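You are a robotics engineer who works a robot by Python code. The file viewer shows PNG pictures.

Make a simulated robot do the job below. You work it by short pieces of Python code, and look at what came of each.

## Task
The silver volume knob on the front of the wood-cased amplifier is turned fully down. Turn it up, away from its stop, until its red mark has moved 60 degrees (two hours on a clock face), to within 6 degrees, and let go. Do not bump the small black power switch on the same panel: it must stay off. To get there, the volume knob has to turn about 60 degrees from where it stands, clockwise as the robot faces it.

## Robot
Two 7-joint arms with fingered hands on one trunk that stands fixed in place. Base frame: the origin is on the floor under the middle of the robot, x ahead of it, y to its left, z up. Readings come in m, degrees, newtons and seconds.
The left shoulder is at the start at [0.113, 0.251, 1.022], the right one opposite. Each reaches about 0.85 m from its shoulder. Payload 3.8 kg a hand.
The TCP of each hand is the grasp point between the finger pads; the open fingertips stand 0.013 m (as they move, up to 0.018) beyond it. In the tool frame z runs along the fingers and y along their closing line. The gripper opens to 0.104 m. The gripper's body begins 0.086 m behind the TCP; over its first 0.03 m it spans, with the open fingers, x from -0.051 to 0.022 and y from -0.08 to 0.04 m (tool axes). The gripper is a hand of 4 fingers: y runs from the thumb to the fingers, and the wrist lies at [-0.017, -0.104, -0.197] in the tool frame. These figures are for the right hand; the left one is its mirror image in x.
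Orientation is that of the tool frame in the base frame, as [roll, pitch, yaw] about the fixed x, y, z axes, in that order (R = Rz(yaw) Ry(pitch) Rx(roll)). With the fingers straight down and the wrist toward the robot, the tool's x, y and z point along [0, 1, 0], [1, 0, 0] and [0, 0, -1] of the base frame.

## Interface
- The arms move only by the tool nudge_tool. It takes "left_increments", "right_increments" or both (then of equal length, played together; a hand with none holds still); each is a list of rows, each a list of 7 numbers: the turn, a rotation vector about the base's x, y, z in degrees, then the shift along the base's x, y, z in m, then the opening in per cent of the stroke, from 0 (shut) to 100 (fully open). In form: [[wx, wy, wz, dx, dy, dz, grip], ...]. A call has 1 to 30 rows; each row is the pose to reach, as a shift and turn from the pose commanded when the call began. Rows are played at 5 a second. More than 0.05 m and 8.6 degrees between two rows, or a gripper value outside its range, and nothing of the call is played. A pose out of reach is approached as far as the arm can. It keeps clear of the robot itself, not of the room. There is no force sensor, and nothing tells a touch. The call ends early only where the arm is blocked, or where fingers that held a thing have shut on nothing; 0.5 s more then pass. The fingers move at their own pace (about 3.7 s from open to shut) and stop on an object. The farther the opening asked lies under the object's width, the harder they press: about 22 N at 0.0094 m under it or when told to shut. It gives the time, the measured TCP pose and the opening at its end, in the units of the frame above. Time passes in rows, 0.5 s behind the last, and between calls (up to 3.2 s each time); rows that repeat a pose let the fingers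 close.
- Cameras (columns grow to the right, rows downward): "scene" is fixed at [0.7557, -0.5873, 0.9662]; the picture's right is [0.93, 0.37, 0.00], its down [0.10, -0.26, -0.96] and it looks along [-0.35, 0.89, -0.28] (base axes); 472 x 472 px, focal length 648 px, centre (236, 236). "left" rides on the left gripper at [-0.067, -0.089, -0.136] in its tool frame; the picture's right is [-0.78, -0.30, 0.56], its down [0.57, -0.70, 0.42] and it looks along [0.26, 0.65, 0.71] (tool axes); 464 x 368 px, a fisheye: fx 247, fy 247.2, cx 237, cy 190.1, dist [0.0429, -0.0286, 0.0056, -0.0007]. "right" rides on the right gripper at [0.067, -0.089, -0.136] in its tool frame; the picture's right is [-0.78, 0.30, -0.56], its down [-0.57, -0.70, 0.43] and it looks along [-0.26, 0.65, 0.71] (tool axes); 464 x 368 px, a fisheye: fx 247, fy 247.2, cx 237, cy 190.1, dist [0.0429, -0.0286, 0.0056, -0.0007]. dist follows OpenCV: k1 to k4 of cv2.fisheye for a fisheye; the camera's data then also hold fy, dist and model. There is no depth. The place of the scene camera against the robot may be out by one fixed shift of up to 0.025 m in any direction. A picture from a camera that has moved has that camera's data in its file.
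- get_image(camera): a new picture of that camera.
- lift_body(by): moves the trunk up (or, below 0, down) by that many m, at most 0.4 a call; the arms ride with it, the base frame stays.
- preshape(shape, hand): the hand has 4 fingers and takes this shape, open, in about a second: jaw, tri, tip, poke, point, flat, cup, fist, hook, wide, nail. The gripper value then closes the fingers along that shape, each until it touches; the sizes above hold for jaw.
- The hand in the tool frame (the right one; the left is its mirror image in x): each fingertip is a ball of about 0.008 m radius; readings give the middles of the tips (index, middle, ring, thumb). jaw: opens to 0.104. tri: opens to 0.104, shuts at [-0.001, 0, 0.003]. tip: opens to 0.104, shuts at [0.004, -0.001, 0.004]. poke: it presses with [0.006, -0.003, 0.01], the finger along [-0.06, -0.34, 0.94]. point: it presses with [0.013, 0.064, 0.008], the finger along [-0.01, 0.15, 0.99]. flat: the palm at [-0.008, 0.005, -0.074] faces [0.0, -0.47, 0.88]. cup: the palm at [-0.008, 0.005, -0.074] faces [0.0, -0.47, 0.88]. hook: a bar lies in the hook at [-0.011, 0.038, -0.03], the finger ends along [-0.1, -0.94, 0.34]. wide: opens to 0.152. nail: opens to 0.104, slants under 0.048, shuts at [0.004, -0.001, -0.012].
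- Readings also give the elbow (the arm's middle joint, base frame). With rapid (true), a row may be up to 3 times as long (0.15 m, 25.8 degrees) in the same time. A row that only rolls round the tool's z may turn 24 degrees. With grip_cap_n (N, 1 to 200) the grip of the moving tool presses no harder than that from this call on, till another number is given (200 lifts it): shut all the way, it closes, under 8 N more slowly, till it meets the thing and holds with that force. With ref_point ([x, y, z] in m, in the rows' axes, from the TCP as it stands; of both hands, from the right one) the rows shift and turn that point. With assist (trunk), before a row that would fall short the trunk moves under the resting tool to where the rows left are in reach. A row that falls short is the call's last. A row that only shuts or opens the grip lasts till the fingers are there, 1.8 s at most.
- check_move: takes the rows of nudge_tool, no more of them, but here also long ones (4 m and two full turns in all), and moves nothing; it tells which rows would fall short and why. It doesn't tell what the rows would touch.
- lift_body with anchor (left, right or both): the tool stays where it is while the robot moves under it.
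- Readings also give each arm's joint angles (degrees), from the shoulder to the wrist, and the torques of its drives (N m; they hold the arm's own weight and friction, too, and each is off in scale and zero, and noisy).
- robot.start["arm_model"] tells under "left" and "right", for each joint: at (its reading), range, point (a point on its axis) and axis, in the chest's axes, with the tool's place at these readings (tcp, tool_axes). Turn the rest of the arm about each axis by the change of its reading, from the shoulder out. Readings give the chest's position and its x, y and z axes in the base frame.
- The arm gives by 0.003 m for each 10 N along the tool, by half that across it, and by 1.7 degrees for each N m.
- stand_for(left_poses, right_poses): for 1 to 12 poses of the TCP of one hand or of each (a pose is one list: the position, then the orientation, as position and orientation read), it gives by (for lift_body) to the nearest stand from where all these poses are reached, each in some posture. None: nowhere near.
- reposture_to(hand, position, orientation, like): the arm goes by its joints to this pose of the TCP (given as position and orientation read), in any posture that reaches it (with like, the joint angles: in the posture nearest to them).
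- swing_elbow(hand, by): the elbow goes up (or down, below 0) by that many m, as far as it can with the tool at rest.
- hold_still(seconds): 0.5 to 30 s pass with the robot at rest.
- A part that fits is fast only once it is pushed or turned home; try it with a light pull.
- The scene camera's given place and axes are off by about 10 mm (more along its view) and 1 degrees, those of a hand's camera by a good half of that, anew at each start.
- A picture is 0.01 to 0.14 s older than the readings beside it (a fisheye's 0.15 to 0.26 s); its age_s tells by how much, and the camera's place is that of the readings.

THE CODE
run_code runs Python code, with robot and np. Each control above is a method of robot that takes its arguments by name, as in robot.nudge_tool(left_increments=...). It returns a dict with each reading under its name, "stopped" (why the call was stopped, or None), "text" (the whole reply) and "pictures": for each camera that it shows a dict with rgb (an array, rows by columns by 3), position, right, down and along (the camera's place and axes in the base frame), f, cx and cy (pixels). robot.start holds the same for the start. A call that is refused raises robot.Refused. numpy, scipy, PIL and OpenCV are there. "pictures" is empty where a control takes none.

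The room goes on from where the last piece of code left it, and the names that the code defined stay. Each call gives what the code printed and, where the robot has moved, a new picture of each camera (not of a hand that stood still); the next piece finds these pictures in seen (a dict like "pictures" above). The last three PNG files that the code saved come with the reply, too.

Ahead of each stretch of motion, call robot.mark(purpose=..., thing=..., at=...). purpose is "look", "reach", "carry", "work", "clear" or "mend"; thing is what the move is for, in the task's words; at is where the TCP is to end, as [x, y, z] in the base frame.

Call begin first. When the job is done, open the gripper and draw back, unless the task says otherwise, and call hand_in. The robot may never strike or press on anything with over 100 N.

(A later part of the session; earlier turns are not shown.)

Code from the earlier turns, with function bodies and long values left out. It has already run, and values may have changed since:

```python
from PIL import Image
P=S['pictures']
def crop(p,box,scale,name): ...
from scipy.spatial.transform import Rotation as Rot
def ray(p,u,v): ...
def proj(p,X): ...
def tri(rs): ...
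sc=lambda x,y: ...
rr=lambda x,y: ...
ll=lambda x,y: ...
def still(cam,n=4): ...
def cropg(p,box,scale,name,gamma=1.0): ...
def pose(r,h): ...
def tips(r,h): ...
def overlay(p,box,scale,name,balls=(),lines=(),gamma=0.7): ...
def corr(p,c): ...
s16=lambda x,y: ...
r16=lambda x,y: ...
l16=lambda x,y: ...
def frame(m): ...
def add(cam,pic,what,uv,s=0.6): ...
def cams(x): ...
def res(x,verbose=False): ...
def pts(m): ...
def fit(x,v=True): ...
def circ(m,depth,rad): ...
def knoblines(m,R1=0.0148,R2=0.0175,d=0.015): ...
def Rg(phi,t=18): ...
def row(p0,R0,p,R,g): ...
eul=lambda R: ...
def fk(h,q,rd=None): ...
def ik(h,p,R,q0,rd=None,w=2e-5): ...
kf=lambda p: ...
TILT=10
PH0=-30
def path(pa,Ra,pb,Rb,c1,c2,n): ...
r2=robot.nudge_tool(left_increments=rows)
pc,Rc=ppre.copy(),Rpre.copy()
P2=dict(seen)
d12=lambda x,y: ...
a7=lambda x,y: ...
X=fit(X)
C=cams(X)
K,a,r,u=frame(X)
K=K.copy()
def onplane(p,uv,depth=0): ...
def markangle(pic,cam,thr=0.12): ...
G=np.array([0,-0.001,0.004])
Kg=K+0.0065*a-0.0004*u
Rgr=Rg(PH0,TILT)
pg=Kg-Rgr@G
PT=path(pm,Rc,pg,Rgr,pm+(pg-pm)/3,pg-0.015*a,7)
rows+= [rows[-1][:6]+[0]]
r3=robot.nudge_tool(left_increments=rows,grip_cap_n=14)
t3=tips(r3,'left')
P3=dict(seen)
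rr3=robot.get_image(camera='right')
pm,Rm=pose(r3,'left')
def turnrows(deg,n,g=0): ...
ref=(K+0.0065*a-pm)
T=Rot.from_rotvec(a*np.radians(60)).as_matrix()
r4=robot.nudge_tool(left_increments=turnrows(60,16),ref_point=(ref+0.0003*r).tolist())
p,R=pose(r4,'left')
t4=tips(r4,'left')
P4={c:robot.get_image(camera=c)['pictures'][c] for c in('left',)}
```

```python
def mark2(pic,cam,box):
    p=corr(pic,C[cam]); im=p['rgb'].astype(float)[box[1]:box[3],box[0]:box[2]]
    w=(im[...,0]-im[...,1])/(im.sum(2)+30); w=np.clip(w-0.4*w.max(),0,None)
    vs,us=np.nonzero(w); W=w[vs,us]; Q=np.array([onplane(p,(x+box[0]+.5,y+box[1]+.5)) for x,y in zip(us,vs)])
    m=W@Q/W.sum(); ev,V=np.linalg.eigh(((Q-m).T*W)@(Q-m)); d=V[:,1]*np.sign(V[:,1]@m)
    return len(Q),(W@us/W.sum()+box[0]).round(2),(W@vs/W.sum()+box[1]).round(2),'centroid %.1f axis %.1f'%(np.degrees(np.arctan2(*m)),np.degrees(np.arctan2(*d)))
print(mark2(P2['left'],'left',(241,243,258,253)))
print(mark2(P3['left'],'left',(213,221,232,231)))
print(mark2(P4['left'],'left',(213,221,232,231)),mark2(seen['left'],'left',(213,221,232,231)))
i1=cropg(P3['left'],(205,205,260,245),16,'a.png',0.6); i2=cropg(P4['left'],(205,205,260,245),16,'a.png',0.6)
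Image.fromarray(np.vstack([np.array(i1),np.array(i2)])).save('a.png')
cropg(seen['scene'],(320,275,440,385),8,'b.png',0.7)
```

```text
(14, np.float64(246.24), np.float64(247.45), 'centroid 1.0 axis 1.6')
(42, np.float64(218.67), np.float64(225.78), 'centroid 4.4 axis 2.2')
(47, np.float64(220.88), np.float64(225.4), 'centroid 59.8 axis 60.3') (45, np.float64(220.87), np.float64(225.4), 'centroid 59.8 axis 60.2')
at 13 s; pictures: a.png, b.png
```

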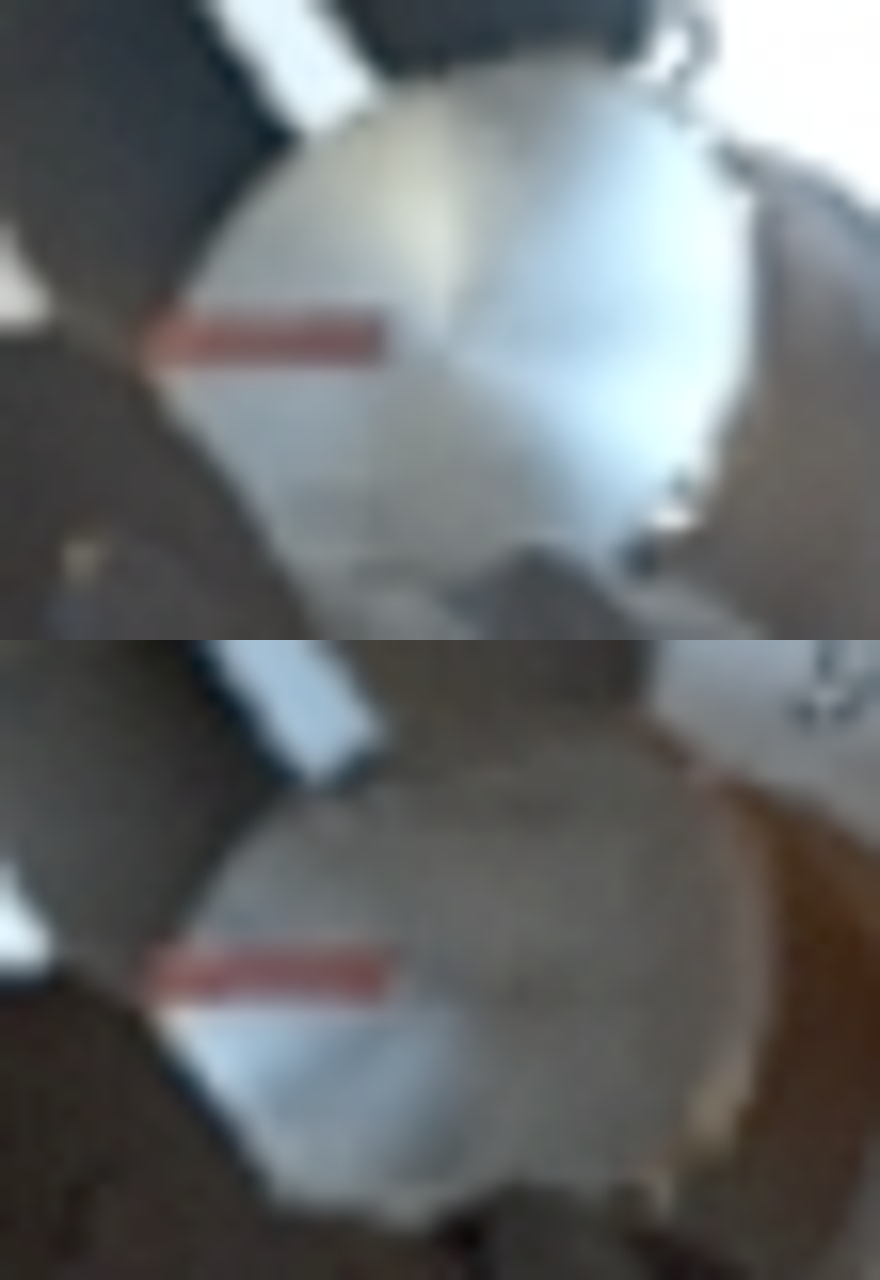

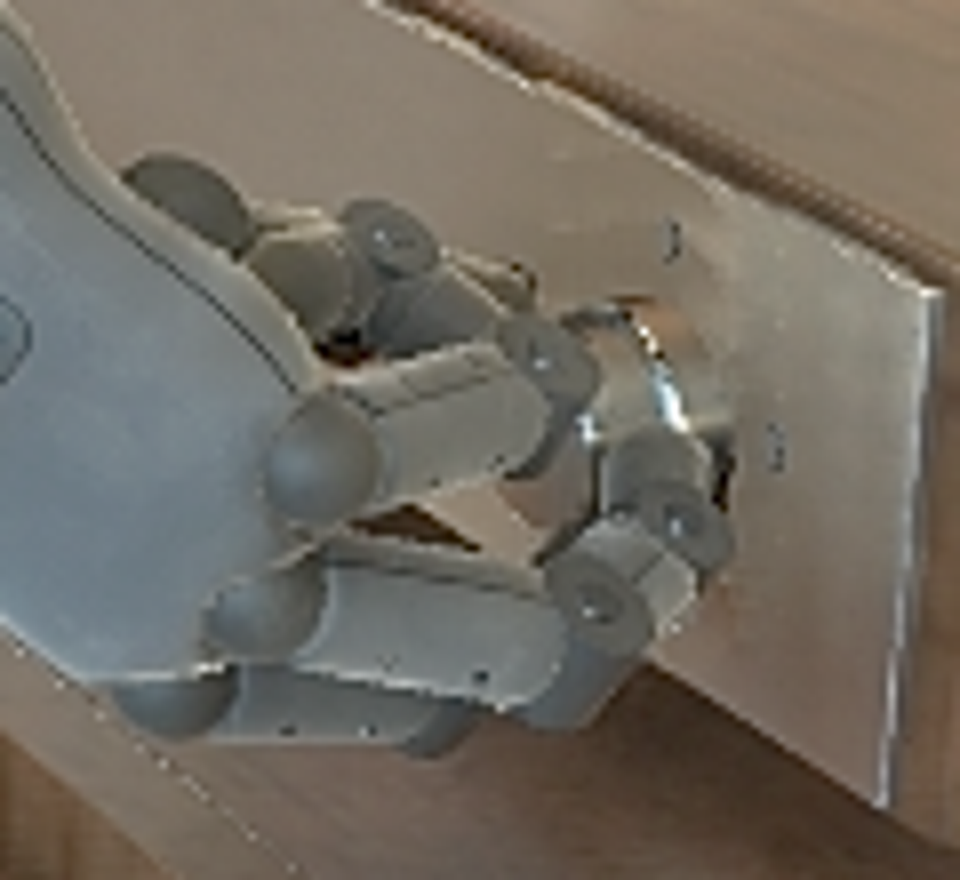

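```python
pm,Rm=pose(r4,'left'); pe=pm-0.105*a+0.05*u
PT=path(pm,Rm,pe,Rm,pm-0.04*a,pe+0.03*a-0.025*u,10)
rows=[[0,0,0,0,0,0,46]]+[row(pm,Rm,p,R,46+4*(i+1)) for i,(p,R,s) in enumerate(PT)]
ck=robot.check_move(left_increments=rows)['text']; print(ck)
if ck.startswith('every row'):
    robot.mark(purpose="clear",thing="silver volume knob",at=pe.tolist())
    r5=robot.nudge_tool(left_increments=rows); print(r5['stopped'],r5['left_position'],r5['left_grip_width'])
    P5={c:robot.get_image(camera=c)['pictures'][c] for c in('left','scene','right')}
    ml=lambda d:np.array([K-0.0004*a+s*(u*np.cos(np.radians(d))+r*np.sin(np.radians(d))) for s in(0.016,0.024)])
    for c,n,h in(('left','a.png',25),('scene','b.png',30)):
        p=corr(P5[c],C[c]); x,y=proj(p,K)[0].astype(int); print(c,x,y)
        overlay(p,(x-h,y-h,x+h,y+h),16,n,lines=[circ(X,0,0.014),ml(0),ml(54),ml(66)])
    i1=cropg(P['scene'],(275,225,472,390),4,'c.png',0.7); i2=cropg(P5['scene'],(275,225,472,390),4,'c.png',0.7)
    Image.fromarray(np.vstack([np.array(i1),np.array(i2)])).save('c.png')
```

```text
every row is in reach
left fingertips at the last pose, as now bent (base frame): [[0.6, 0.052, 0.672], [0.608, 0.048, 0.688], [0.561, 0.007, 0.726], [0.579, 0.073, 0.698]]
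None [0.5896, 0.0591, 0.6877] 0.0906
left 305 225
scene 386 329
at 17 s; pictures: scene, left, a.png, b.png, c.png
```

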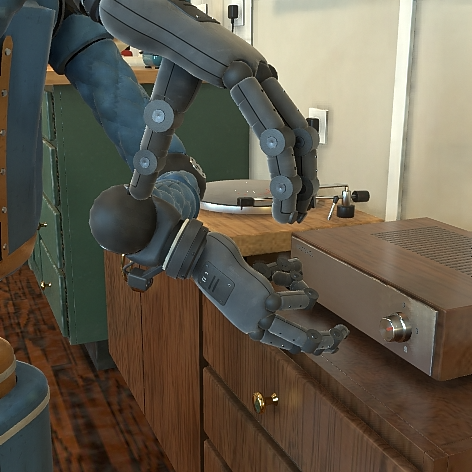

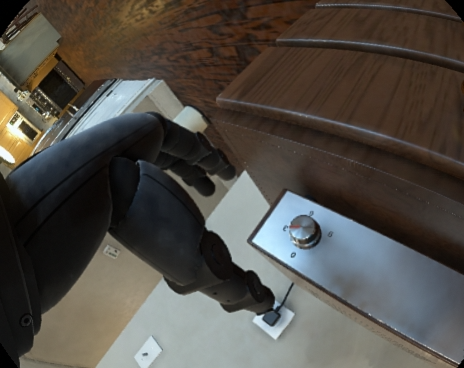

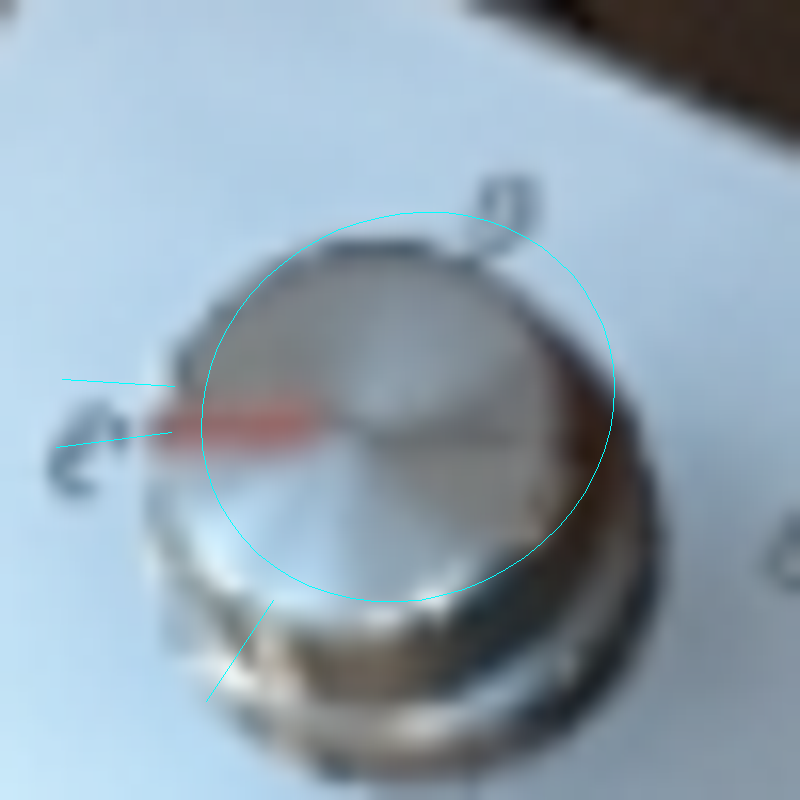

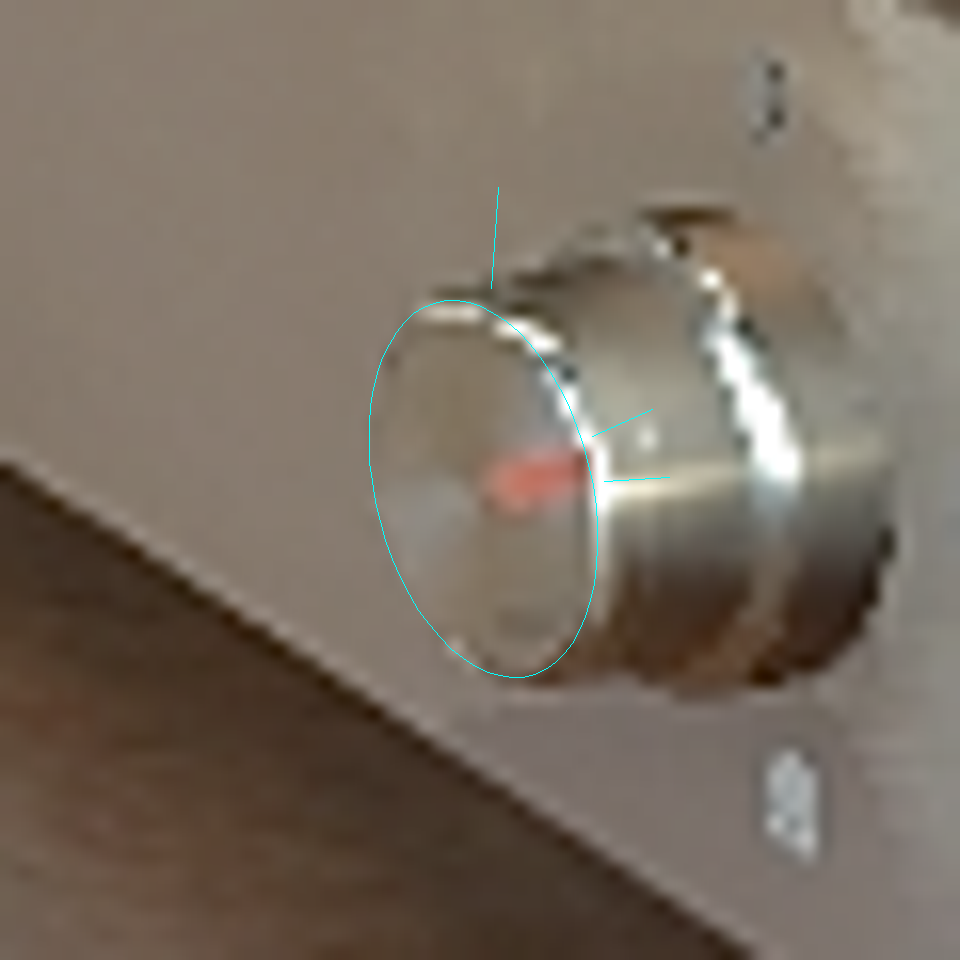

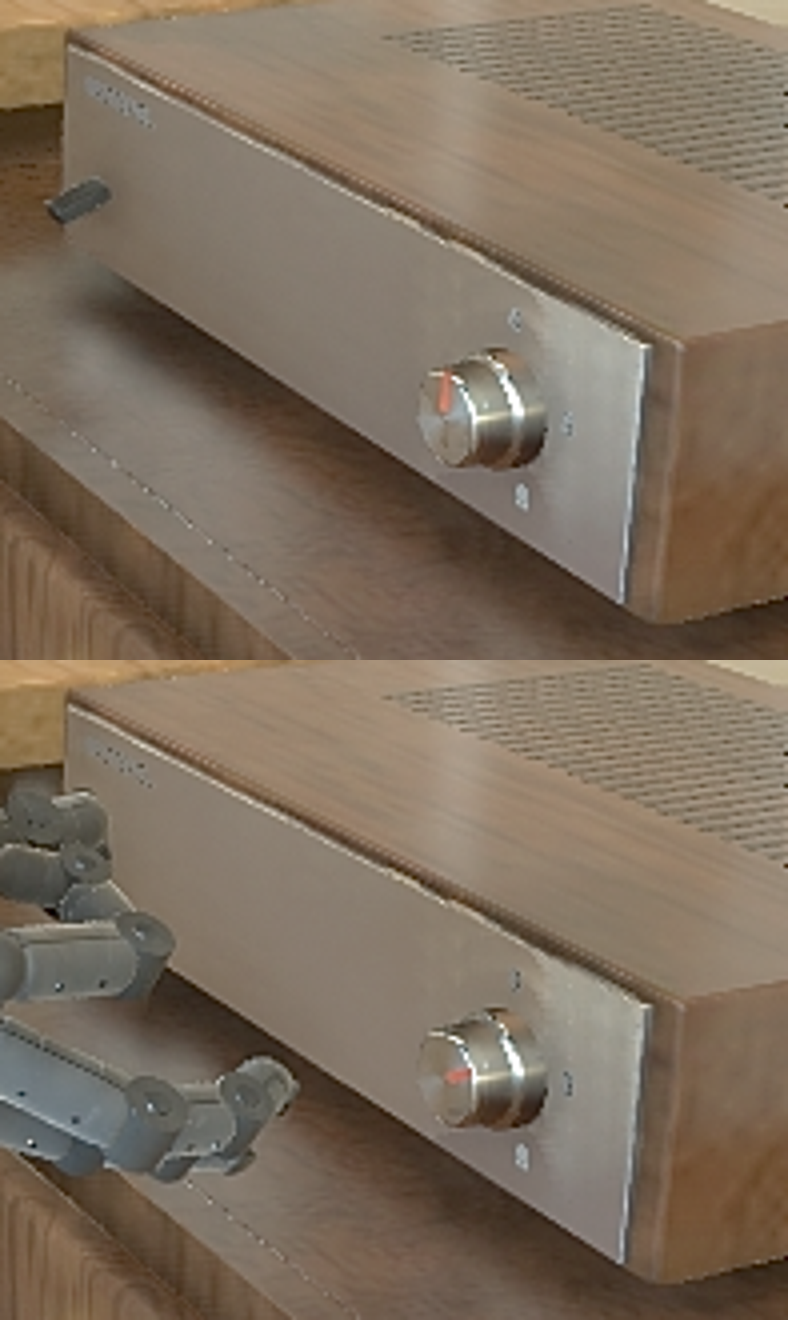

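Request:
hand_in()

```text
Handed in.
```

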